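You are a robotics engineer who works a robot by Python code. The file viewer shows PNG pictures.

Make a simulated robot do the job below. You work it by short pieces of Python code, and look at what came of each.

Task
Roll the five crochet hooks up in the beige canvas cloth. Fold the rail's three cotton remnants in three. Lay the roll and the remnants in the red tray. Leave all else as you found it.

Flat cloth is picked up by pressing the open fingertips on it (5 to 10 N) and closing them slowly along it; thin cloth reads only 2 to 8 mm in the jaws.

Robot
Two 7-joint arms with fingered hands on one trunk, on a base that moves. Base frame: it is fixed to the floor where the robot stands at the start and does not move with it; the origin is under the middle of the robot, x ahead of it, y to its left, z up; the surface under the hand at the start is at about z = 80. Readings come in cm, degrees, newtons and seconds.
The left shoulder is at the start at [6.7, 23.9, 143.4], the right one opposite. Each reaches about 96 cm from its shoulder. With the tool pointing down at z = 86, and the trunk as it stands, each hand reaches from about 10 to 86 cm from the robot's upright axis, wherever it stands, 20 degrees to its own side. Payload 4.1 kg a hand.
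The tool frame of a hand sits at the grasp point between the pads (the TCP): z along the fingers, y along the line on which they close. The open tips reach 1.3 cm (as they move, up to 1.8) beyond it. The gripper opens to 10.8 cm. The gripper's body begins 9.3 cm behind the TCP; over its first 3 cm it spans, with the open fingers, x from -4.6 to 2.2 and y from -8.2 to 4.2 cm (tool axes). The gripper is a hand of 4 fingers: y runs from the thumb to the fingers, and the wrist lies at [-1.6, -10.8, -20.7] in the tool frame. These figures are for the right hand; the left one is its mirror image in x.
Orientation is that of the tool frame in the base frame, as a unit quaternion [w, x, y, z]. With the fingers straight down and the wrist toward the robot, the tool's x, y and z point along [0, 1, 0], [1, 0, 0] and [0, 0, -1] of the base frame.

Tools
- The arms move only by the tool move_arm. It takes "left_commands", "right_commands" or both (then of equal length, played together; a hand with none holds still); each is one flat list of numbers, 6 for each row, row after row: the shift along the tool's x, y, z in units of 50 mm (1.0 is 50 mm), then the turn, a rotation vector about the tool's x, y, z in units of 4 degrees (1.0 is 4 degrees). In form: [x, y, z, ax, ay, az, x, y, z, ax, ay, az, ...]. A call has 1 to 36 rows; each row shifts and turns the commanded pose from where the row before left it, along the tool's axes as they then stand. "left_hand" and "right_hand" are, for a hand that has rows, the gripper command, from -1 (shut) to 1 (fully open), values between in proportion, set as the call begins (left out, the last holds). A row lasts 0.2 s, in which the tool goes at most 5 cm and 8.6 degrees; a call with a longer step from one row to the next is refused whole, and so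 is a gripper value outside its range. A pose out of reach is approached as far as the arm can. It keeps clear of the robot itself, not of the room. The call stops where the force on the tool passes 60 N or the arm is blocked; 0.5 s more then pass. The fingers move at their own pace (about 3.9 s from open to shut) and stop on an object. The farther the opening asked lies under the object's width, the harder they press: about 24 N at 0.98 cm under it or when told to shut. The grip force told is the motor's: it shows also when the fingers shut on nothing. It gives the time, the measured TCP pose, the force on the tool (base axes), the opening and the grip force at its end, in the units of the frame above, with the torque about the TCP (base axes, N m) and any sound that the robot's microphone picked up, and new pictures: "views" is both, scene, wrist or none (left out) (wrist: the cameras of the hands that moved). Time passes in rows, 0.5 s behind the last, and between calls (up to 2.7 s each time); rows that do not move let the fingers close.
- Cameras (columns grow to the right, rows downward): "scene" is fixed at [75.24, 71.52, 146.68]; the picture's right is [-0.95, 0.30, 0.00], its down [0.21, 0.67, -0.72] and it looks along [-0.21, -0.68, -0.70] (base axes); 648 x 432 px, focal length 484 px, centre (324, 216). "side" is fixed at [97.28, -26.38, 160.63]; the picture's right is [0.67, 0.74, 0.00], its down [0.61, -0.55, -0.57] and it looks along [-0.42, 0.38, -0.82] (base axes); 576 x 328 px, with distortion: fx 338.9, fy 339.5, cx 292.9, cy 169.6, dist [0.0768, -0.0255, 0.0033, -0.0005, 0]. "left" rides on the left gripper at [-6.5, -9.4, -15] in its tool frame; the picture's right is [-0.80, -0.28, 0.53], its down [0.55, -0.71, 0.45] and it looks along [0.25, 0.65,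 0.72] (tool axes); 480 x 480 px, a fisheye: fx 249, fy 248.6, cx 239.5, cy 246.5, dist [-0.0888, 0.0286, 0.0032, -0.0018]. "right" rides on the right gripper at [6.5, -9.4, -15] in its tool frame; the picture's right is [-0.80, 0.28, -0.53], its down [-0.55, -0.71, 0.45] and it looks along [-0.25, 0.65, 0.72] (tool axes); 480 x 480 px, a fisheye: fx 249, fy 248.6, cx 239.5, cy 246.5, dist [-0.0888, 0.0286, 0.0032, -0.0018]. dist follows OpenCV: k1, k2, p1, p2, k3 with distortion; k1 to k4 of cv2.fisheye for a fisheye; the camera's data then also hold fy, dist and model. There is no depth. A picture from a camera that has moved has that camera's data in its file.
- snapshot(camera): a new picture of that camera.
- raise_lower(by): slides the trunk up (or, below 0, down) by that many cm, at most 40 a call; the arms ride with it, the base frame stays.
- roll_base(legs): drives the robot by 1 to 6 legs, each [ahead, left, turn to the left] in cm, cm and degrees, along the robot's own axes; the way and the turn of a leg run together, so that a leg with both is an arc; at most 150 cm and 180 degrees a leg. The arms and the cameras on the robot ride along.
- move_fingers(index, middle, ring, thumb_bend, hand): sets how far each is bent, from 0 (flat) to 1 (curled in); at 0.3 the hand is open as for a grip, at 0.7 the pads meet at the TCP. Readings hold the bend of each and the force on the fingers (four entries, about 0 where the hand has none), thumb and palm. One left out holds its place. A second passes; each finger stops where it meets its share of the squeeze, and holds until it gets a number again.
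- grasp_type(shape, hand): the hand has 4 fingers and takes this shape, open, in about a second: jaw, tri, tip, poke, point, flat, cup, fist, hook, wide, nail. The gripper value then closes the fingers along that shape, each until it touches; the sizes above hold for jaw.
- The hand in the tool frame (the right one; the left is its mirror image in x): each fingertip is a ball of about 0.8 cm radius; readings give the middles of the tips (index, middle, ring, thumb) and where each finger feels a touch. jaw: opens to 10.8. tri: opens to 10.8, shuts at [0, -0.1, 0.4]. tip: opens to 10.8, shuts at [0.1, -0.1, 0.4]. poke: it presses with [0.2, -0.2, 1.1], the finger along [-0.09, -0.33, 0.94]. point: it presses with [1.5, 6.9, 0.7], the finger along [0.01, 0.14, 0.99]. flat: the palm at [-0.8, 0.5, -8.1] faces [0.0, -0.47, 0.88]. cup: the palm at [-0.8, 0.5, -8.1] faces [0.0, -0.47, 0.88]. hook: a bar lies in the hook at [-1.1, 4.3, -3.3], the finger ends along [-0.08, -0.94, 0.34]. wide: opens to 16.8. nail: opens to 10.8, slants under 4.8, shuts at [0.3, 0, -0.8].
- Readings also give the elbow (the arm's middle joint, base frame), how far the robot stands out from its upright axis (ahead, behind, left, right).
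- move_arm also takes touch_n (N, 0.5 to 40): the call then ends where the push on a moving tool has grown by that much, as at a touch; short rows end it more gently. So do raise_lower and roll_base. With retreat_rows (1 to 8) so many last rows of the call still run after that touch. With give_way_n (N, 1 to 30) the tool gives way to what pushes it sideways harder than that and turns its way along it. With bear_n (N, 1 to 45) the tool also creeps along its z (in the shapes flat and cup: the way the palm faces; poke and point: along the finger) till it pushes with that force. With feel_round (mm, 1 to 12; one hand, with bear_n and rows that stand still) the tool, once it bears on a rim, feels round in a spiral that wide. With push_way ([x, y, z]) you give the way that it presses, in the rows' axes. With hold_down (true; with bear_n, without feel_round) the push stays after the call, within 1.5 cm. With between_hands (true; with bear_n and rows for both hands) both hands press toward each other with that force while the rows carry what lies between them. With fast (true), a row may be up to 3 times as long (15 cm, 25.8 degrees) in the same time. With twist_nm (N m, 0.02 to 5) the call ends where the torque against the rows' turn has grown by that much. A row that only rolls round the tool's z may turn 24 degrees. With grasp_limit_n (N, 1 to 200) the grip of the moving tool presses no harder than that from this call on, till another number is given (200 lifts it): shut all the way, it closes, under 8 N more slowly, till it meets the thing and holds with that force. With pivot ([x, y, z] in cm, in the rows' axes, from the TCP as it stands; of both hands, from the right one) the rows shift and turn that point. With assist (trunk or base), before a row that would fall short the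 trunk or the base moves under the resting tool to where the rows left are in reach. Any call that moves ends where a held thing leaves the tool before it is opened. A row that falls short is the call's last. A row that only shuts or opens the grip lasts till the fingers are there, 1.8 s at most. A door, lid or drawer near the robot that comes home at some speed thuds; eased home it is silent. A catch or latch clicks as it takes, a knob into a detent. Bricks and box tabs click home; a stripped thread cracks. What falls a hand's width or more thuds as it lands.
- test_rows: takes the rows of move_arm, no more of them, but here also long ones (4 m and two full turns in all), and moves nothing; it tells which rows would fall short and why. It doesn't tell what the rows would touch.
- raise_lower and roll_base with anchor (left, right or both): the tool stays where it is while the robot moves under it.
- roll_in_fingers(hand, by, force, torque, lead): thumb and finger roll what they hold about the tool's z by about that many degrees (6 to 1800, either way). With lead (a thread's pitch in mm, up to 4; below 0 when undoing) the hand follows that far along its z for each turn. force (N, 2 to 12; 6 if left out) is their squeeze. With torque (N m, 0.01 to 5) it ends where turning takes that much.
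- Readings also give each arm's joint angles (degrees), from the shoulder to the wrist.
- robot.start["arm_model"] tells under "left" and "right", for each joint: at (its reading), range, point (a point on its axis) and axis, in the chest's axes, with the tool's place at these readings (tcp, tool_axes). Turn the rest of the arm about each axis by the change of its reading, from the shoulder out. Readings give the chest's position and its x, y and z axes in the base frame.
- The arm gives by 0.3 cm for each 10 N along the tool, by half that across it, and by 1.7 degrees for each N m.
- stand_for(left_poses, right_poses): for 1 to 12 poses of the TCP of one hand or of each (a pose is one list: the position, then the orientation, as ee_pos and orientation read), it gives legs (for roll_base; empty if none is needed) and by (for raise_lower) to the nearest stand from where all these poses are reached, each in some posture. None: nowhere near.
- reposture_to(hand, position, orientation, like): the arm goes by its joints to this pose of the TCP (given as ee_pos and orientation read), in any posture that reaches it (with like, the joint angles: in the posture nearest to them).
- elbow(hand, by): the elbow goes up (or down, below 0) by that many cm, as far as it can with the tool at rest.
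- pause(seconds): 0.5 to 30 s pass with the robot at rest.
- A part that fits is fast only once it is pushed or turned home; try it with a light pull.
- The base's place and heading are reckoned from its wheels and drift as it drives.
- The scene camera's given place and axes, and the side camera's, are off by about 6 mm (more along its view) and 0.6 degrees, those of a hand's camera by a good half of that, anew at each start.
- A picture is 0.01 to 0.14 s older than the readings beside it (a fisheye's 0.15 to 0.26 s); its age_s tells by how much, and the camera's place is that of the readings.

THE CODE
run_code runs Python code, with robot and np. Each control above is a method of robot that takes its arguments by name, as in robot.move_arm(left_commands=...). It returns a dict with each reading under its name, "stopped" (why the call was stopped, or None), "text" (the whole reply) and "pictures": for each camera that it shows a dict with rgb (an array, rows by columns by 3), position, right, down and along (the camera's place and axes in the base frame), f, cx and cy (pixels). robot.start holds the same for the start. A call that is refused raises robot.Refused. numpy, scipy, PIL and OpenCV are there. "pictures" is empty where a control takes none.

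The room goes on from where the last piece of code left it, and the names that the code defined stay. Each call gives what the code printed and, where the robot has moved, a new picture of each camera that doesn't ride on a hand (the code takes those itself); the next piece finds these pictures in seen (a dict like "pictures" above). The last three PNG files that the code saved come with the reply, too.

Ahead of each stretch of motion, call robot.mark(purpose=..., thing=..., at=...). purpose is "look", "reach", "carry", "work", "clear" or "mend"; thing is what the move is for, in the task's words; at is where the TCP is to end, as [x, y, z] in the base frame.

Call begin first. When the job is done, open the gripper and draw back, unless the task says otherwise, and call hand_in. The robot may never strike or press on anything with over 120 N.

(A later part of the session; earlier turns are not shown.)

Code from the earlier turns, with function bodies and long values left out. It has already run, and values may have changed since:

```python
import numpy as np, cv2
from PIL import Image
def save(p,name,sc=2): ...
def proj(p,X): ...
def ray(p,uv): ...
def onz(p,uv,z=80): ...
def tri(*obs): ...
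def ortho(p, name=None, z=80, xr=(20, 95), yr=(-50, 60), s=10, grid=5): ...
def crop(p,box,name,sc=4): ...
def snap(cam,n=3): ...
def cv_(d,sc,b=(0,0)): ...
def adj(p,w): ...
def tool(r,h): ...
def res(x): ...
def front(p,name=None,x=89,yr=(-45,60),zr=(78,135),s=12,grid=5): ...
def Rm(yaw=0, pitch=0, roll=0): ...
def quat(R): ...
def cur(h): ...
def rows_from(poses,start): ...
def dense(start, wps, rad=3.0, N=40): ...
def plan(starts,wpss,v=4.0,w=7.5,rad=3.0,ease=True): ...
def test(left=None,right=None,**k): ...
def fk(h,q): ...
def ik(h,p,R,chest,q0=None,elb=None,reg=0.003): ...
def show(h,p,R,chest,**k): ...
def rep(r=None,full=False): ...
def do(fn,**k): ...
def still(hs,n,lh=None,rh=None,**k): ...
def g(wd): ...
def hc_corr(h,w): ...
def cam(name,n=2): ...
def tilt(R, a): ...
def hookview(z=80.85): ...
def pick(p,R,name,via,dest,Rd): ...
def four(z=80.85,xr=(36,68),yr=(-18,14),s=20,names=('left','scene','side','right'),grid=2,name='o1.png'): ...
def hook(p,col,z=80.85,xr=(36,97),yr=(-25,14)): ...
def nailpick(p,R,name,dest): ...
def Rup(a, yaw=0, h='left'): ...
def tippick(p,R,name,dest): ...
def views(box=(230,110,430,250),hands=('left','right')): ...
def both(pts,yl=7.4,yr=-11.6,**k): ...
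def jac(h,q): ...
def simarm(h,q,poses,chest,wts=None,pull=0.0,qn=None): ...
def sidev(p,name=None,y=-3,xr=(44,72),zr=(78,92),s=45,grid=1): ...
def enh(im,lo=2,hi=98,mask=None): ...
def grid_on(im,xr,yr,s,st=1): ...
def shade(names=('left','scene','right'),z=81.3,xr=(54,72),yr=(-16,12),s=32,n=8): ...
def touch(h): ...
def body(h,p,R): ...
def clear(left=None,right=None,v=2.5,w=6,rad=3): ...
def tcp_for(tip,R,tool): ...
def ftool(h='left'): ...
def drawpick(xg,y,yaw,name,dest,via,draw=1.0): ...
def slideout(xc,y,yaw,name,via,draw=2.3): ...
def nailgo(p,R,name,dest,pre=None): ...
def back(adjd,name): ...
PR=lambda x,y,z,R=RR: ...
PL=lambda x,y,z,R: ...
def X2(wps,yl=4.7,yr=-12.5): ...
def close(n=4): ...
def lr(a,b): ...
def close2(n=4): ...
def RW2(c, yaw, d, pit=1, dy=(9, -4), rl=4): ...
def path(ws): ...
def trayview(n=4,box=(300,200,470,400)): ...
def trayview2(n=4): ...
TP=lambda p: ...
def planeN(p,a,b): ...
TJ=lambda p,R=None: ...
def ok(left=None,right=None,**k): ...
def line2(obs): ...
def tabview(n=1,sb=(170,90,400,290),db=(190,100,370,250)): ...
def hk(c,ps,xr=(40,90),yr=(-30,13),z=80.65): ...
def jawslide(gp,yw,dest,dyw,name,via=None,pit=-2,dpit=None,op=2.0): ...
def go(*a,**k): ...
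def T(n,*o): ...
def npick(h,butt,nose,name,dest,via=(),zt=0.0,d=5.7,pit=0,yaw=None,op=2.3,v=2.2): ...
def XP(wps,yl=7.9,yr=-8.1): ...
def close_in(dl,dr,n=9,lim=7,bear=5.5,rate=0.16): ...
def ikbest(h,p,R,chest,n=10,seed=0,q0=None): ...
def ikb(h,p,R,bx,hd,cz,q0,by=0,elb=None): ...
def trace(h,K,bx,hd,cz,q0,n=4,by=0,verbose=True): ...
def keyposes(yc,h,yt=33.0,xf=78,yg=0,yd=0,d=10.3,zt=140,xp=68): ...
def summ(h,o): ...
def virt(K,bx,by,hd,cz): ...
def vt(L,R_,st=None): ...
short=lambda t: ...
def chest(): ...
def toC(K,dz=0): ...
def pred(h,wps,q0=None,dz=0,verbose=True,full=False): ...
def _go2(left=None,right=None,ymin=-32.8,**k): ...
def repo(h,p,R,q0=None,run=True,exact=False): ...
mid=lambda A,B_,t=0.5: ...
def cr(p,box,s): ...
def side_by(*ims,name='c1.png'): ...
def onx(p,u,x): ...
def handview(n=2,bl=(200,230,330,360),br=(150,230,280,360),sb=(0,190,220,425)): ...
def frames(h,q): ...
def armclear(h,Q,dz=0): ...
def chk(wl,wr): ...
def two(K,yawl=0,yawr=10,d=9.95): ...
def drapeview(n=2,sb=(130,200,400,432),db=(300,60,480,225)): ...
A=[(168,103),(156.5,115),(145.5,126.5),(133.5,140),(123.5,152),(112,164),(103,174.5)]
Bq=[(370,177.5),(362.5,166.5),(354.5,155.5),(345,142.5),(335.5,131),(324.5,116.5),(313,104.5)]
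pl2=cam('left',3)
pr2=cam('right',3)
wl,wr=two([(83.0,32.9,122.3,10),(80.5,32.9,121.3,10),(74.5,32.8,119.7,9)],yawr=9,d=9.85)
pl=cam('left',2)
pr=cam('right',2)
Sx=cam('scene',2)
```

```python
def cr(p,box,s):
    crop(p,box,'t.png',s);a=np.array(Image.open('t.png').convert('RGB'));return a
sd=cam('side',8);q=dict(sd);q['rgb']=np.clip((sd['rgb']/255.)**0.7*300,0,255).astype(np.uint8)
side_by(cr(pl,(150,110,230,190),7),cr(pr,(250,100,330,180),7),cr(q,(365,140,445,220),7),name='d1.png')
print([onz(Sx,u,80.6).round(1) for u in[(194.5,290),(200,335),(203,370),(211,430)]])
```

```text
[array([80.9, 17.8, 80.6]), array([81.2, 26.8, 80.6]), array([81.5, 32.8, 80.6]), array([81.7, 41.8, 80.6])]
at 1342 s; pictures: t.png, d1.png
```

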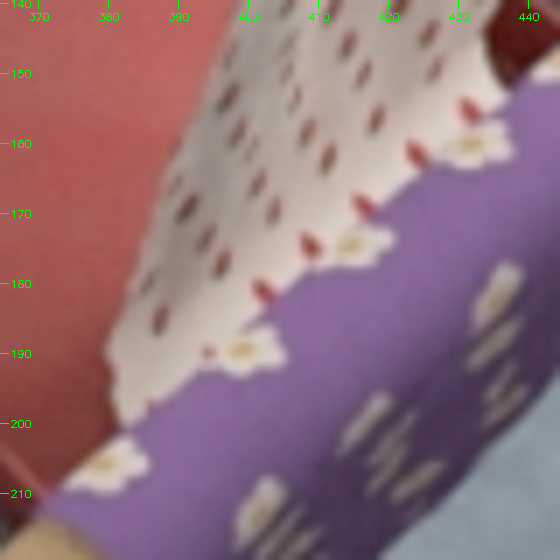

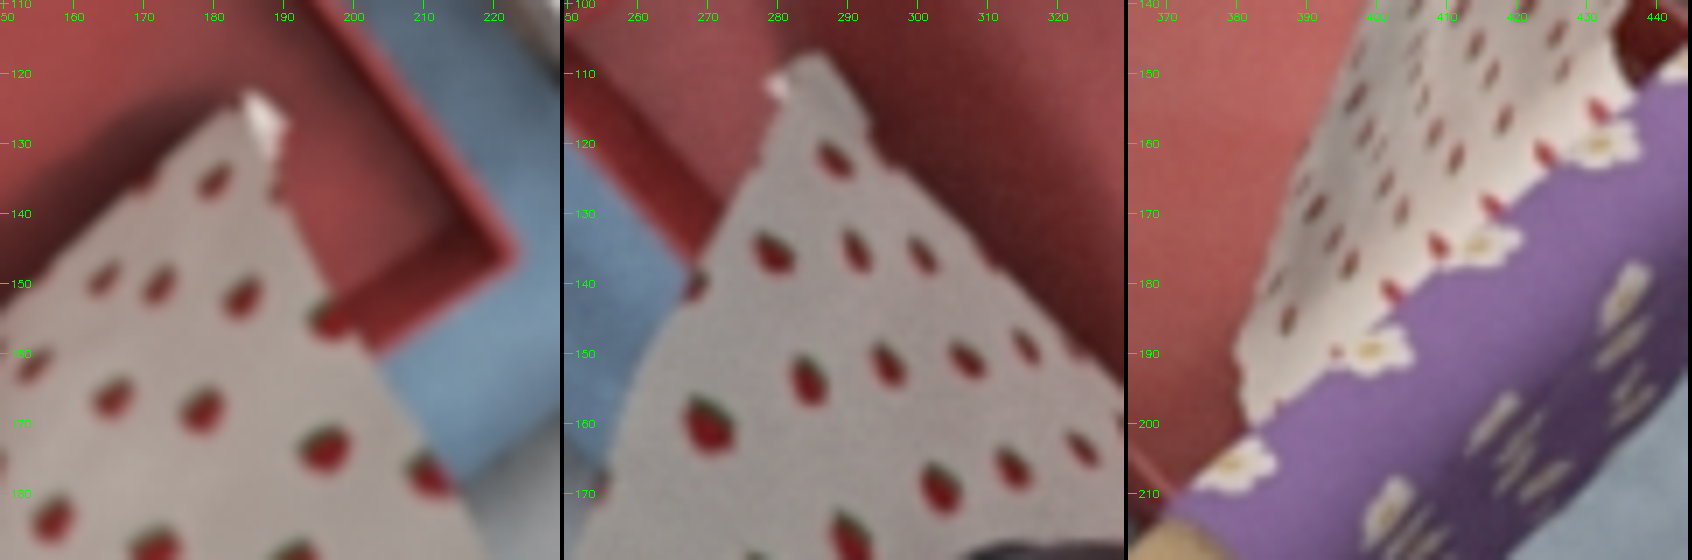

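```python
wl,wr=two([(70.5,32.8,118.0,7)],yawr=11,d=9.85)
wr=[(np.array(wr[0][0])+[-0.5,0,0.1],wr[0][1])]
go(left=wl,right=wr,v=0.9,w=4);rep()
pl=cam('left',2);pr=cam('right',2);Sx=cam('scene',2)
side_by(cr(pl,(150,120,240,210),6),cr(pr,(235,100,325,190),6),cr(Sx,(170,265,280,432),5),name='d1.png')
```

```text
t 1344.3 stopped: None | base [9.9, -1.32, 7.1] chest [10.3, -1.05, 128.92] out [67.0, 29.0, 68.0, 31.0]
  left [ 70.43  42.62 118.04] F [0.5, -0.1, -2.8] w 0.0 gf 12.1 ff [0.1, 0.0, 0.1, 0.0, 0.0, 0.0] elb [21.3, 61.1, 130.5] q [40.9, 88.8, -57.3, 132.0, 16.5, -45.7, -97.0]
  right [ 69.97  22.96 118.09] F [1.3, -0.3, 1.4] w 0.0 gf 12.0 ff [0.0, 0.1, 0.1, 0.0, 0.0, 0.0] elb [57.8, -12.2, 123.3] q [81.3, 8.9, -79.8, 104.9, 19.8, -103.8, -78.5]
at 1345 s; pictures: scene, side, t.png, d1.png
```

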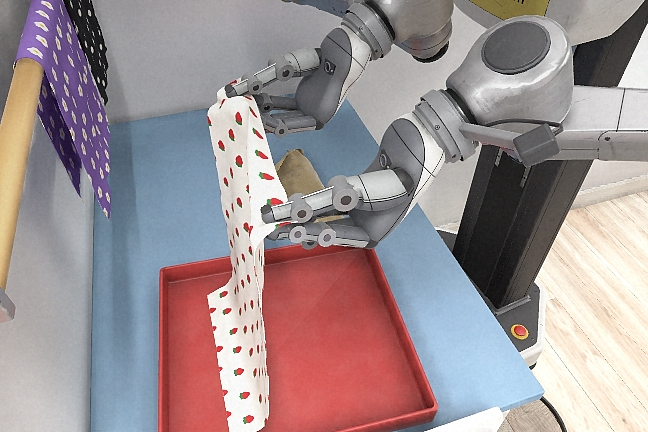

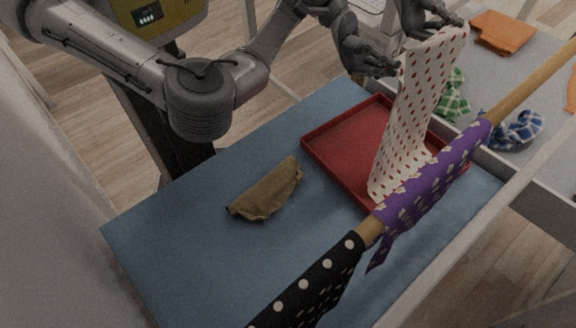

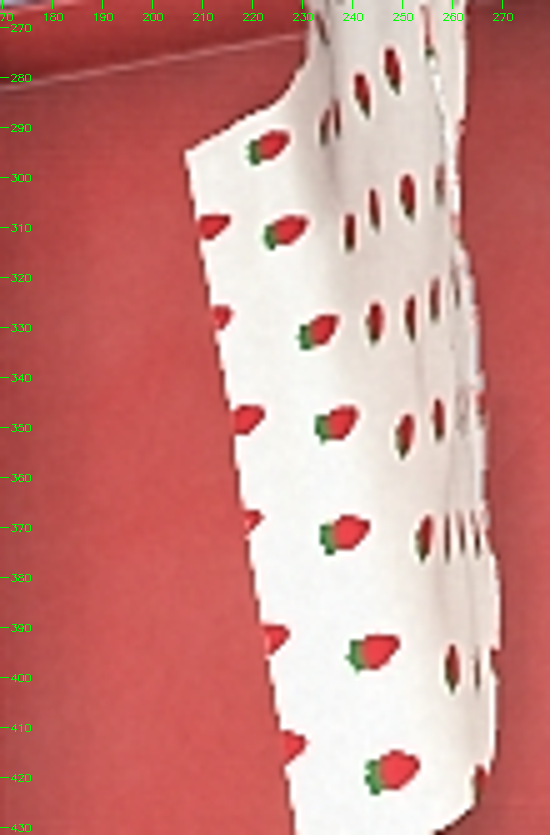

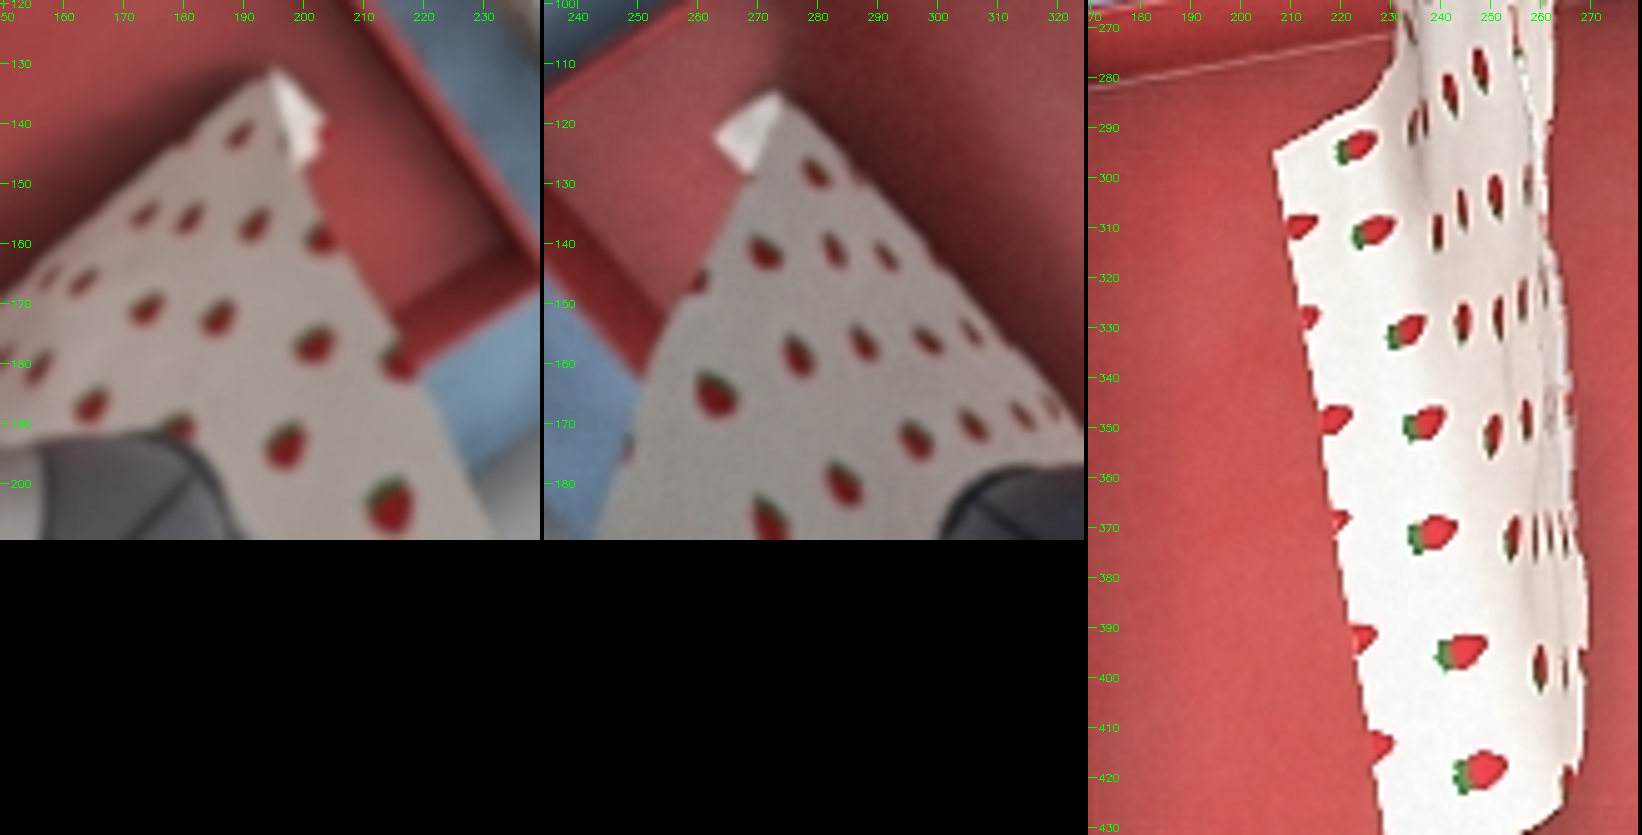

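```python
print([onz(Sx,u,80.6).round(1) for u in[(206.5,295),(215.5,345),(228.5,430)]])
robot.mark(purpose='work',thing='strawberry cotton remnant, folded in three in the red tray',at=[67.3,41.5,85.8])
wl,wr=two([(62.8,32.5,107.0,1),(71,32.2,99.0,-6)],yawr=13,d=9.85)
chk(wl,wr)
go(left=wl[:1],right=wr[:1],v=1.7,w=4);go(left=wl[1:],right=wr[1:],v=1.5,w=4);rep()
pl,pr,sd,Sx=drapeview(sb=(170,200,400,432))
```

```text
[array([79.1, 19.5, 80.6]), array([79.1, 29.2, 80.6]), array([79.5, 42.5, 80.6])]
left q [  36.   75.  -67.  119.   13.  -45. -101.] qmin [  26.   75.  -67.  119.    2.  -46. -101.] qmax [ 39.  89. -57. 135.  15. -45. -91.] elbow [ 25.2  59.8 121.1] y 59.8 61.9 zmin 121.1 wrist y 40.4 41.0 zmin 111.9
   arm clearance (np.float64(18.4), 'divider', array([ 47.,  39., 107.]))
right q [ 69.   8. -89.  94.  20. -87. -77.] qmin [  69.    6.  -89.   94.   16. -105.  -78.] qmax [ 80.   9. -80. 108.  20. -87. -73.] elbow [ 55.9 -14.  115.1] y -14.0 -11.6 zmin 115.1 wrist y 19.5 20.4 zmin 111.9
   arm clearance (np.float64(18.8), 'tray', array([ 48.,  17., 107.]))
every row is in reach
t 1350.2 stopped: None | base [9.9, -1.32, 7.1] chest [10.32, -1.07, 128.91] out [68.0, 29.0, 66.0, 31.0]
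  left [70.96 41.93 99.08] F [2.2, 0.9, -3.1] w 0.0 gf 11.5 ff [0.1, 0.0, 0.0, 0.1, 0.0, 0.0] elb [24.8, 59.6, 121.5] q [35.7, 75.2, -67.1, 119.7, 12.7, -44.7, -100.7]
  right [70.98 22.28 99.  ] F [0.5, -2.5, 2.0] w 0.0 gf 12.6 ff [0.0, 0.0, 0.1, 0.0, 0.0, 0.1] elb [55.9, -14.4, 115.1] q [69.5, 8.2, -89.4, 95.0, 19.2, -87.6, -76.5]
at 1351 s; pictures: scene, side, t.png, c1.png, l.png
```

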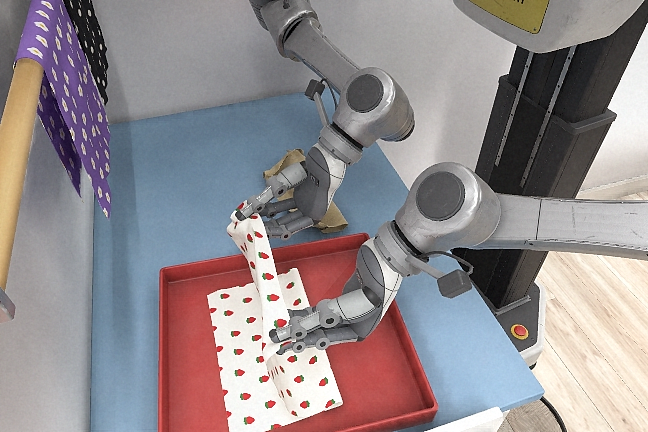

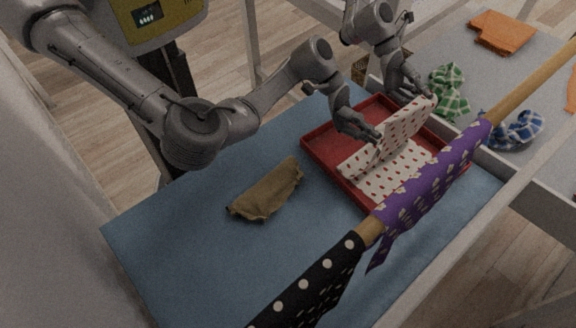

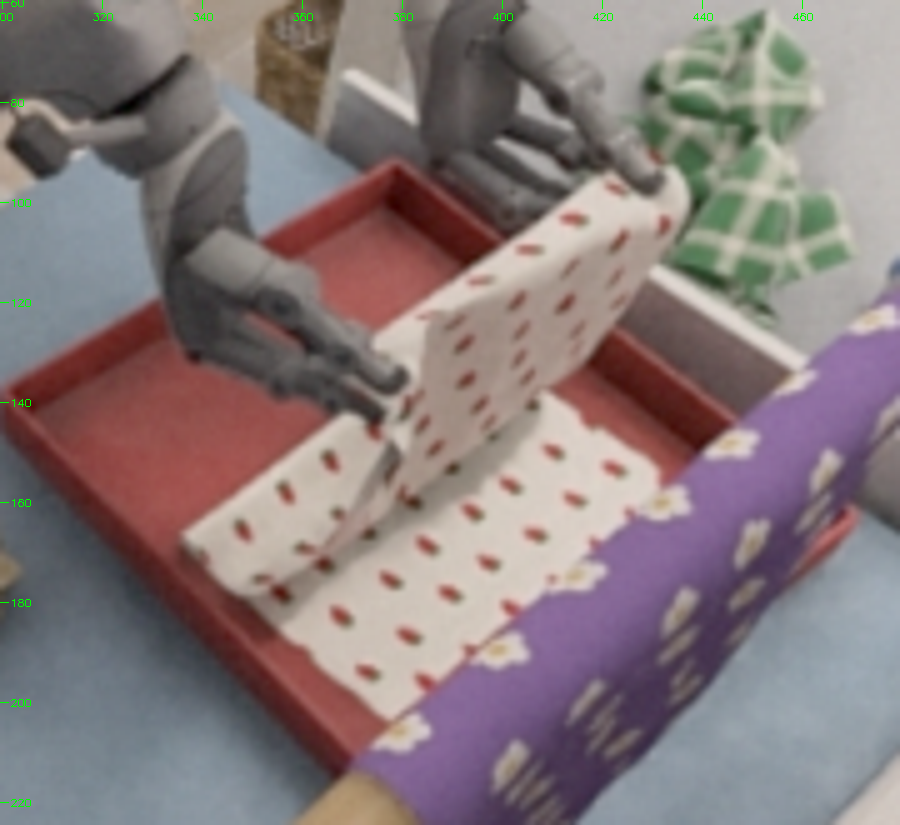

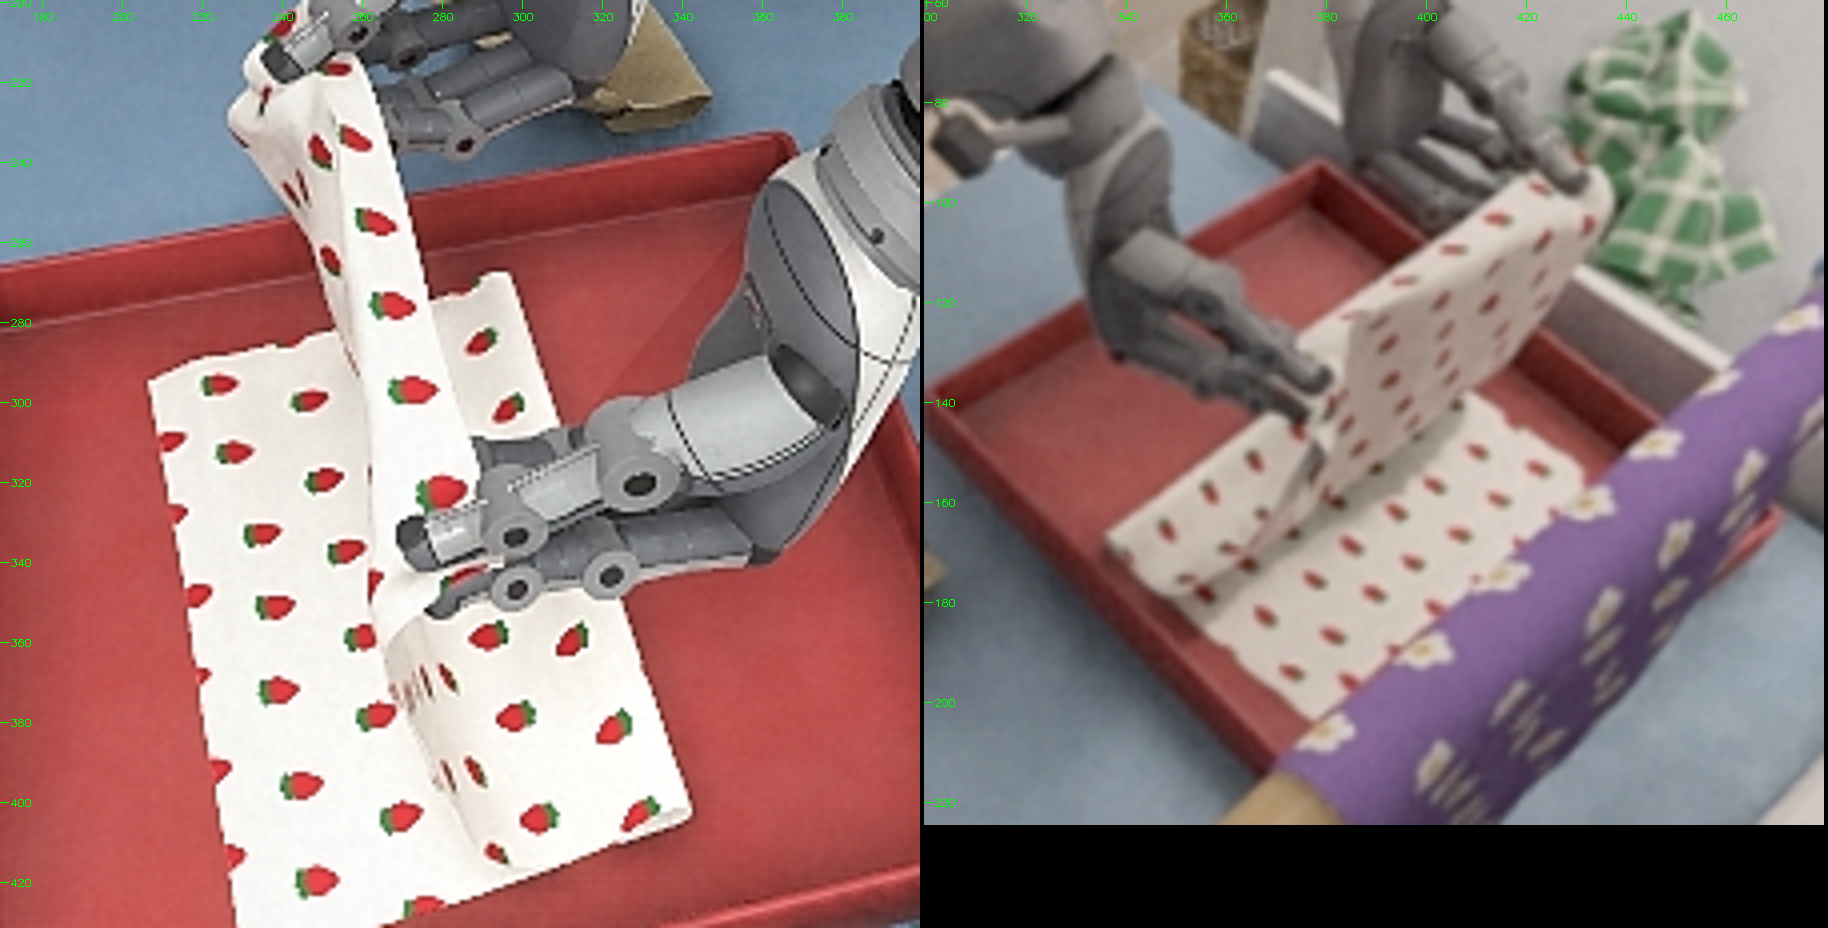

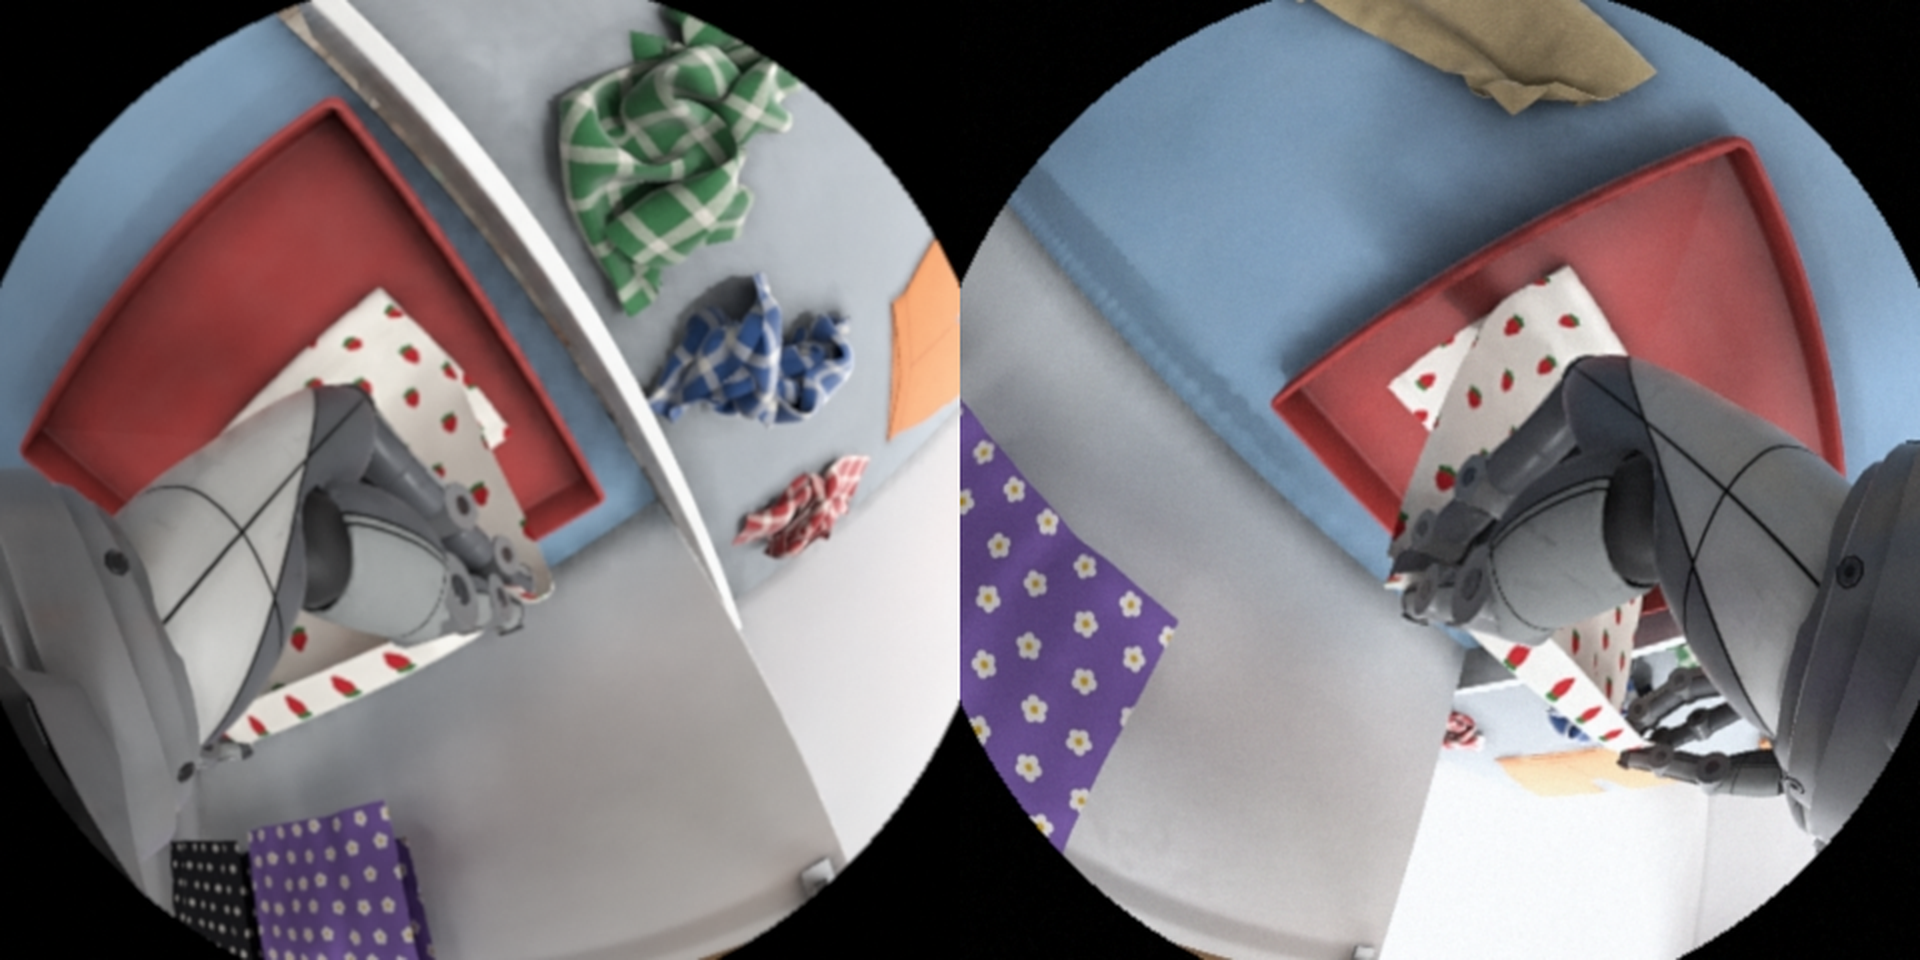

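```python
print('fold R',tri((Sx,(297,268)),(sd,(336,167))),tri((Sx,(297,268)),(pr,(303,133))),'fold L',tri((Sx,(342.5,402.5)),(pl,(190.5,144))))
print('edge R',tri((Sx,(206.5,295)),(pr,(213.5,192))),'edge L',onz(pl,(253,213),80.6).round(1))
```

```text
fold R (array([63.51, 19.27, 81.41]), [0.07, 0.07]) (array([63.5 , 18.77, 80.9 ]), [0.16, 0.16]) fold L (array([63.99, 44.08, 81.85]), [0.09, 0.09])
edge R (array([79.29, 18.82, 79.92]), [0.16, 0.16]) edge L [78.7 43.7 80.6]
at 1351 s; pictures: none, as the robot has not moved
```

```python
wl,wr=two([(77.6,31.8,92.4,-15),(71.5,31.6,86.4,-27),(68.5,31.5,85.0,-32)],yawr=9,d=9.85)
chk(wl,wr)
go(left=wl[:1],right=wr[:1],v=1.5,w=4);go(left=wl[1:],right=wr[1:],v=1.3,w=4,rad=1.5);rep(full=True)
pl,pr,sd,Sx=drapeview(sb=(170,200,400,432))
```

```text
left q [  47.   67.  -81.  110.   43.  -50. -116.] qmin [  37.   65.  -81.  105.   15.  -50. -116.] qmax [  47.   74.  -68.  118.   43.  -44. -102.] elbow [ 31.3  57.2 120. ] y 56.6 59.6 zmin 119.2 wrist y 39.7 40.4 zmin 105.1
   arm clearance (np.float64(14.6), 'tray', array([ 52.,  37., 103.]))
right q [ 63.   3. -86.  80.  40. -79. -85.] qmin [ 63.   3. -89.  77.  20. -86. -85.] qmax [ 69.   8. -86.  93.  40. -76. -77.] elbow [ 53.2 -12.1 111. ] y -14.0 -12.1 zmin 111.0 wrist y 19.6 21.4 zmin 105.2
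   arm clearance (np.float64(14.3), 'tray', array([ 52.,  20., 103.]))
every row is in reach
t 1359.2 stopped: None | base [9.9, -1.32, 7.1] chest [10.35, -1.07, 128.91] out [66.0, 29.0, 63.0, 31.0]
  left [68.57 41.32 85.01] F [1.7, 0.8, 0.2] w 0.0 gf 11.5 ff [0.0, 0.0, 0.0, 0.0, 0.0, 0.0] elb [31.2, 57.0, 120.4] q [46.8, 67.4, -81.5, 110.2, 42.6, -50.1, -115.9]
     tips [[68.75, 42.36, 84.65], [68.79, 40.38, 84.39], [68.55, 38.53, 84.99], [69.37, 41.39, 85.24]] tool [[-1.04, 0.21, 0.35], [0.94, 0.41, 0.52], [2.79, 0.03, -0.01], [-0.07, -0.62, 0.55]] [0.7, 0.7, 0.72, 0.7]
  right [68.44 21.6  84.97] F [0.9, -0.6, 1.4] w 0.0 gf 11.7 ff [0.1, 0.0, 0.1, 0.1, 0.0, 0.0] elb [53.1, -12.5, 110.99] q [63.3, 3.0, -85.9, 80.9, 40.4, -79.8, -85.0]
     tips [[68.77, 20.63, 84.27], [68.55, 22.72, 84.62], [67.99, 24.29, 84.95], [69.16, 21.61, 85.39]] tool [[1.01, 0.5, 0.52], [-1.09, 0.14, 0.43], [-2.73, 0.02, -0.01], [0.1, -0.74, 0.38]] [0.68, 0.71, 0.72, 0.7]
at 1360 s; pictures: scene, side, t.png, c1.png, l.png
```

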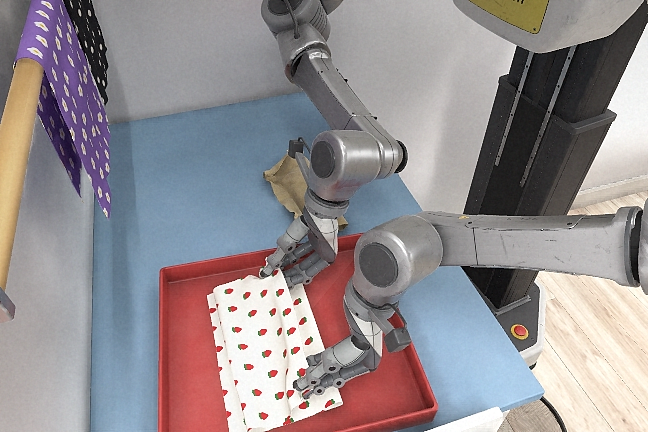

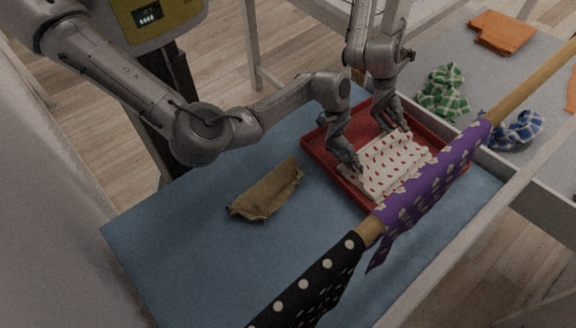

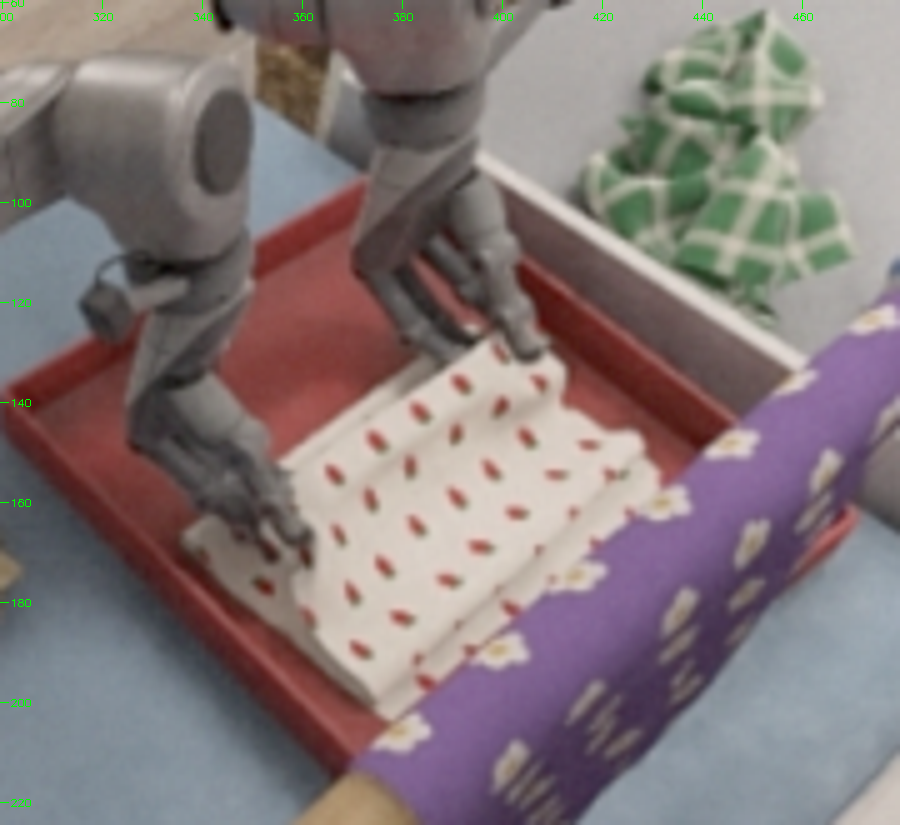

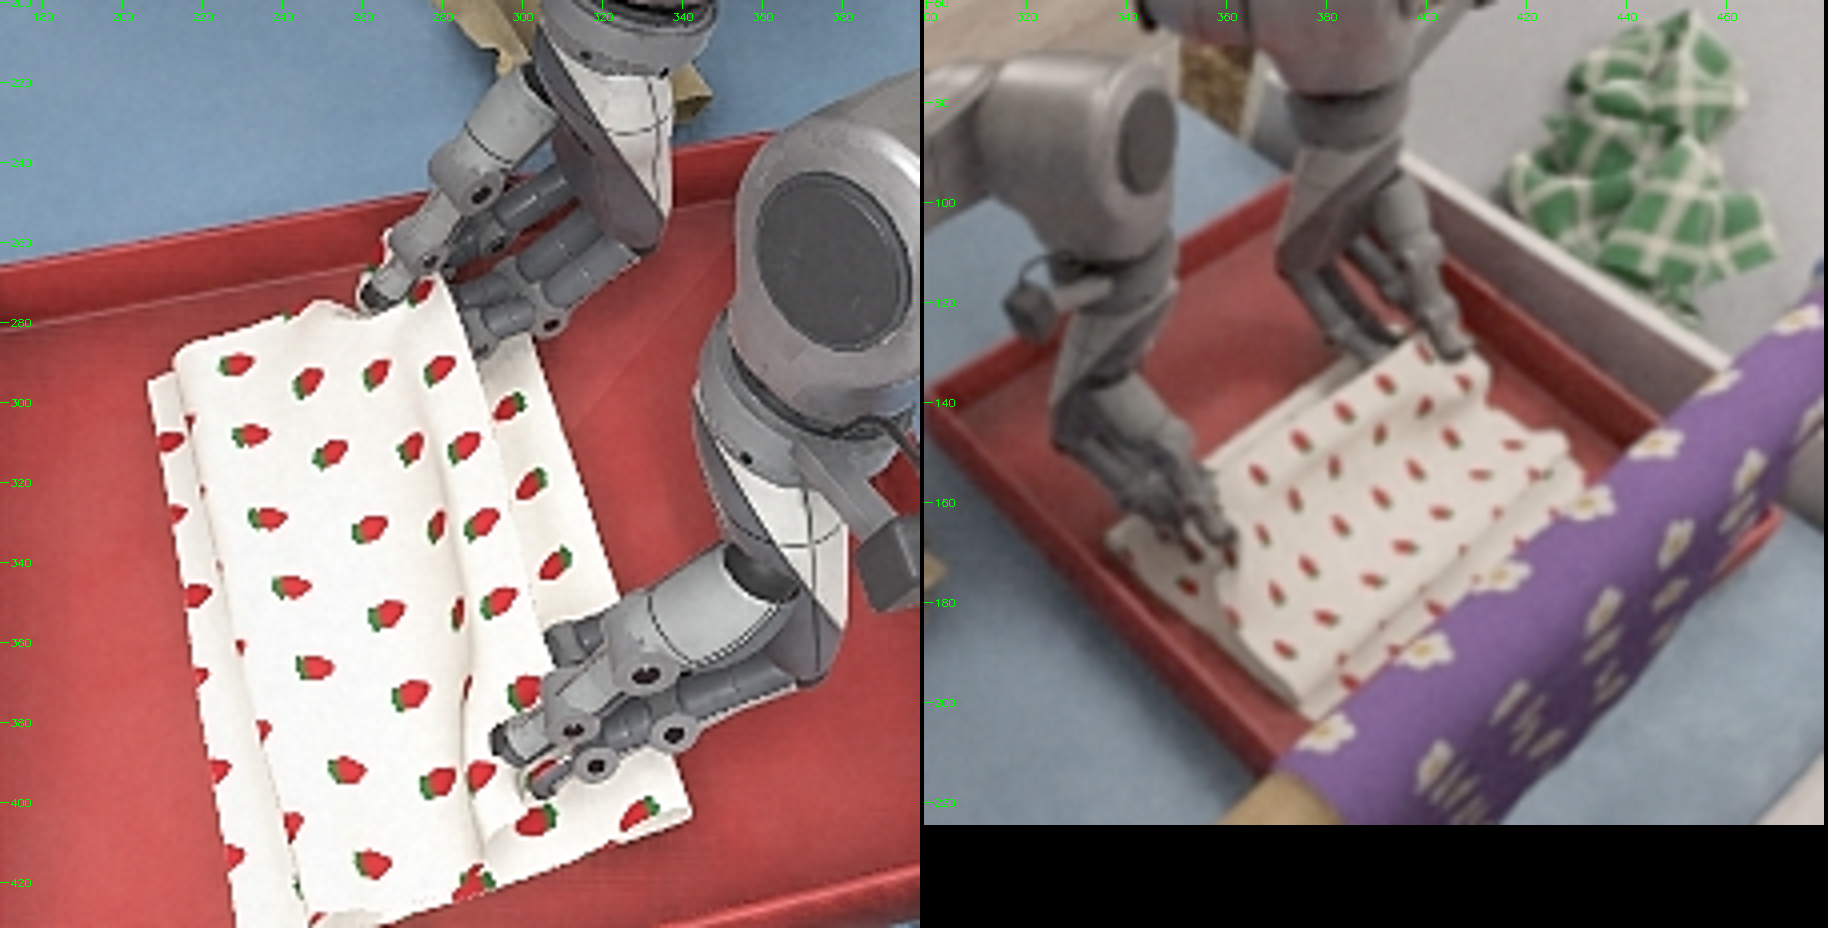

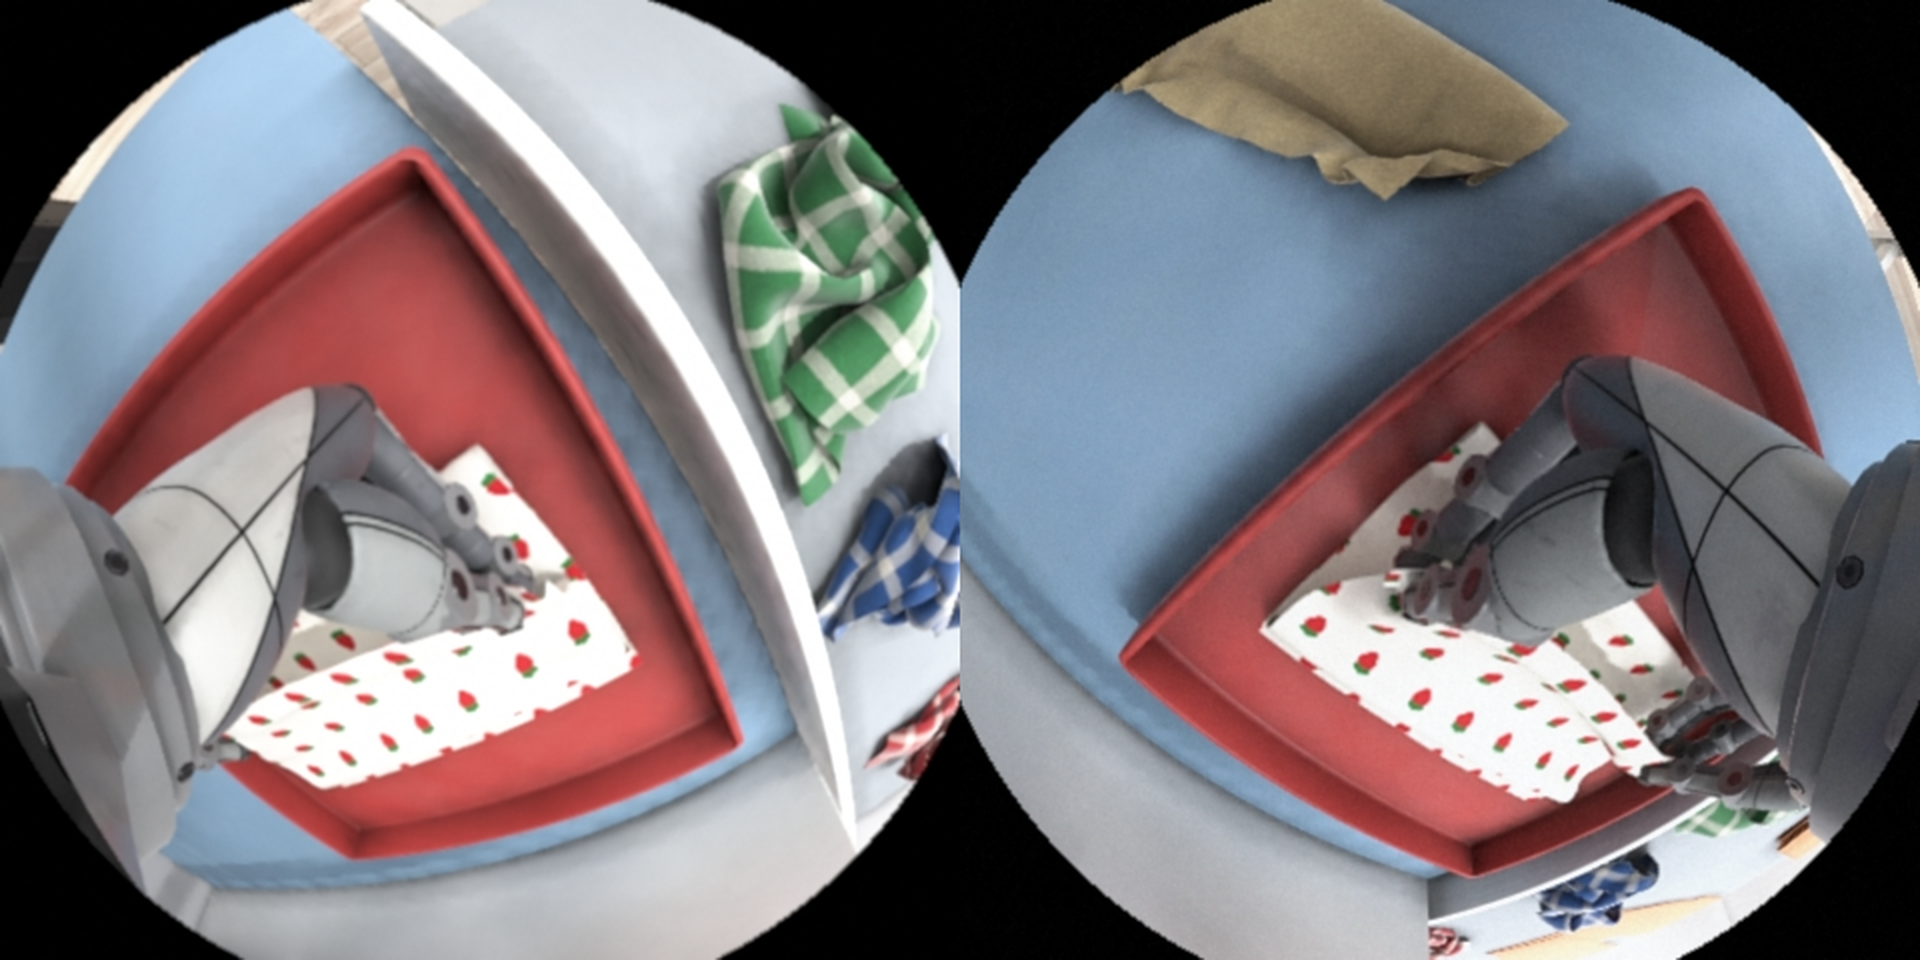

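```python
print('fold2 R',tri((Sx,(212.5,288)),(sd,(373.5,198))))
wl,wr=two([(66.3,31.5,84.7,-39)],yawr=6,d=9.9)
l2,r2=two([(65.9,31.5,84.8,-42)],yawr=6,d=9.9);l3,r3=two([(63.3,31.5,84.8,-44),(61.5,31.5,88,-38)],yawr=8,d=9.9)
chk(wl+l2+l3,wr+r2+r3)
go(left=wl,right=wr,v=0.8,w=3)
robot.mark(purpose='clear',thing='strawberry cotton remnant',at=[61.5,41.4,88])
go(left=l2,right=r2,lh=g(2.5),rh=g(2.5),v=0.15,w=1,hold=2);rep()
pl,pr,sd,Sx=drapeview(sb=(170,200,400,432))
```

```text
fold2 R (array([77.68, 19.29, 81.86]), [0.24, 0.24])
left q [  48.   76.  -83.  123.   48.  -55. -115.] qmin [  48.   68.  -84.  111.   46.  -56. -122.] qmax [  51.   76.  -82.  123.   57.  -51. -115.] elbow [ 28.2  59.4 124.4] y 57.3 59.4 zmin 120.7 wrist y 39.7 39.8 zmin 105.6
   arm clearance (np.float64(15.2), 'divider', array([ 57.,  40., 106.]))
right q [ 63.   3. -83.  92.  46. -89. -79.] qmin [ 63.   2. -85.  80.  42. -89. -87.] qmax [ 63.   3. -81.  92.  50. -81. -79.] elbow [ 53.4 -12.3 111.1] y -12.3 -11.4 zmin 110.8 wrist y 21.6 22.3 zmin 105.6
   arm clearance (np.float64(15.1), 'tray', array([ 50.,  20., 103.]))
every row is in reach
t 1366.1 stopped: None | base [9.9, -1.32, 7.1] chest [10.35, -1.07, 128.91] out [64.0, 29.0, 63.0, 31.0]
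  left [65.85 41.36 84.76] F [1.5, 1.1, -0.4] w 2.64 gf 0.1 ff [0.0, 0.1, 0.1, 0.0, 0.1, 0.0] elb [32.2, 57.0, 122.5] q [51.4, 68.4, -83.6, 111.9, 56.6, -55.6, -121.9]
  right [65.89 21.59 84.78] F [1.8, -1.4, 0.2] w 2.53 gf 0.0 ff [0.0, 0.1, 0.0, 0.0, 0.1, 0.1] elb [52.9, -11.8, 111.1] q [63.2, 1.9, -81.1, 80.5, 49.7, -83.3, -86.2]
at 1366 s; pictures: scene, side, t.png, c1.png, l.png
```

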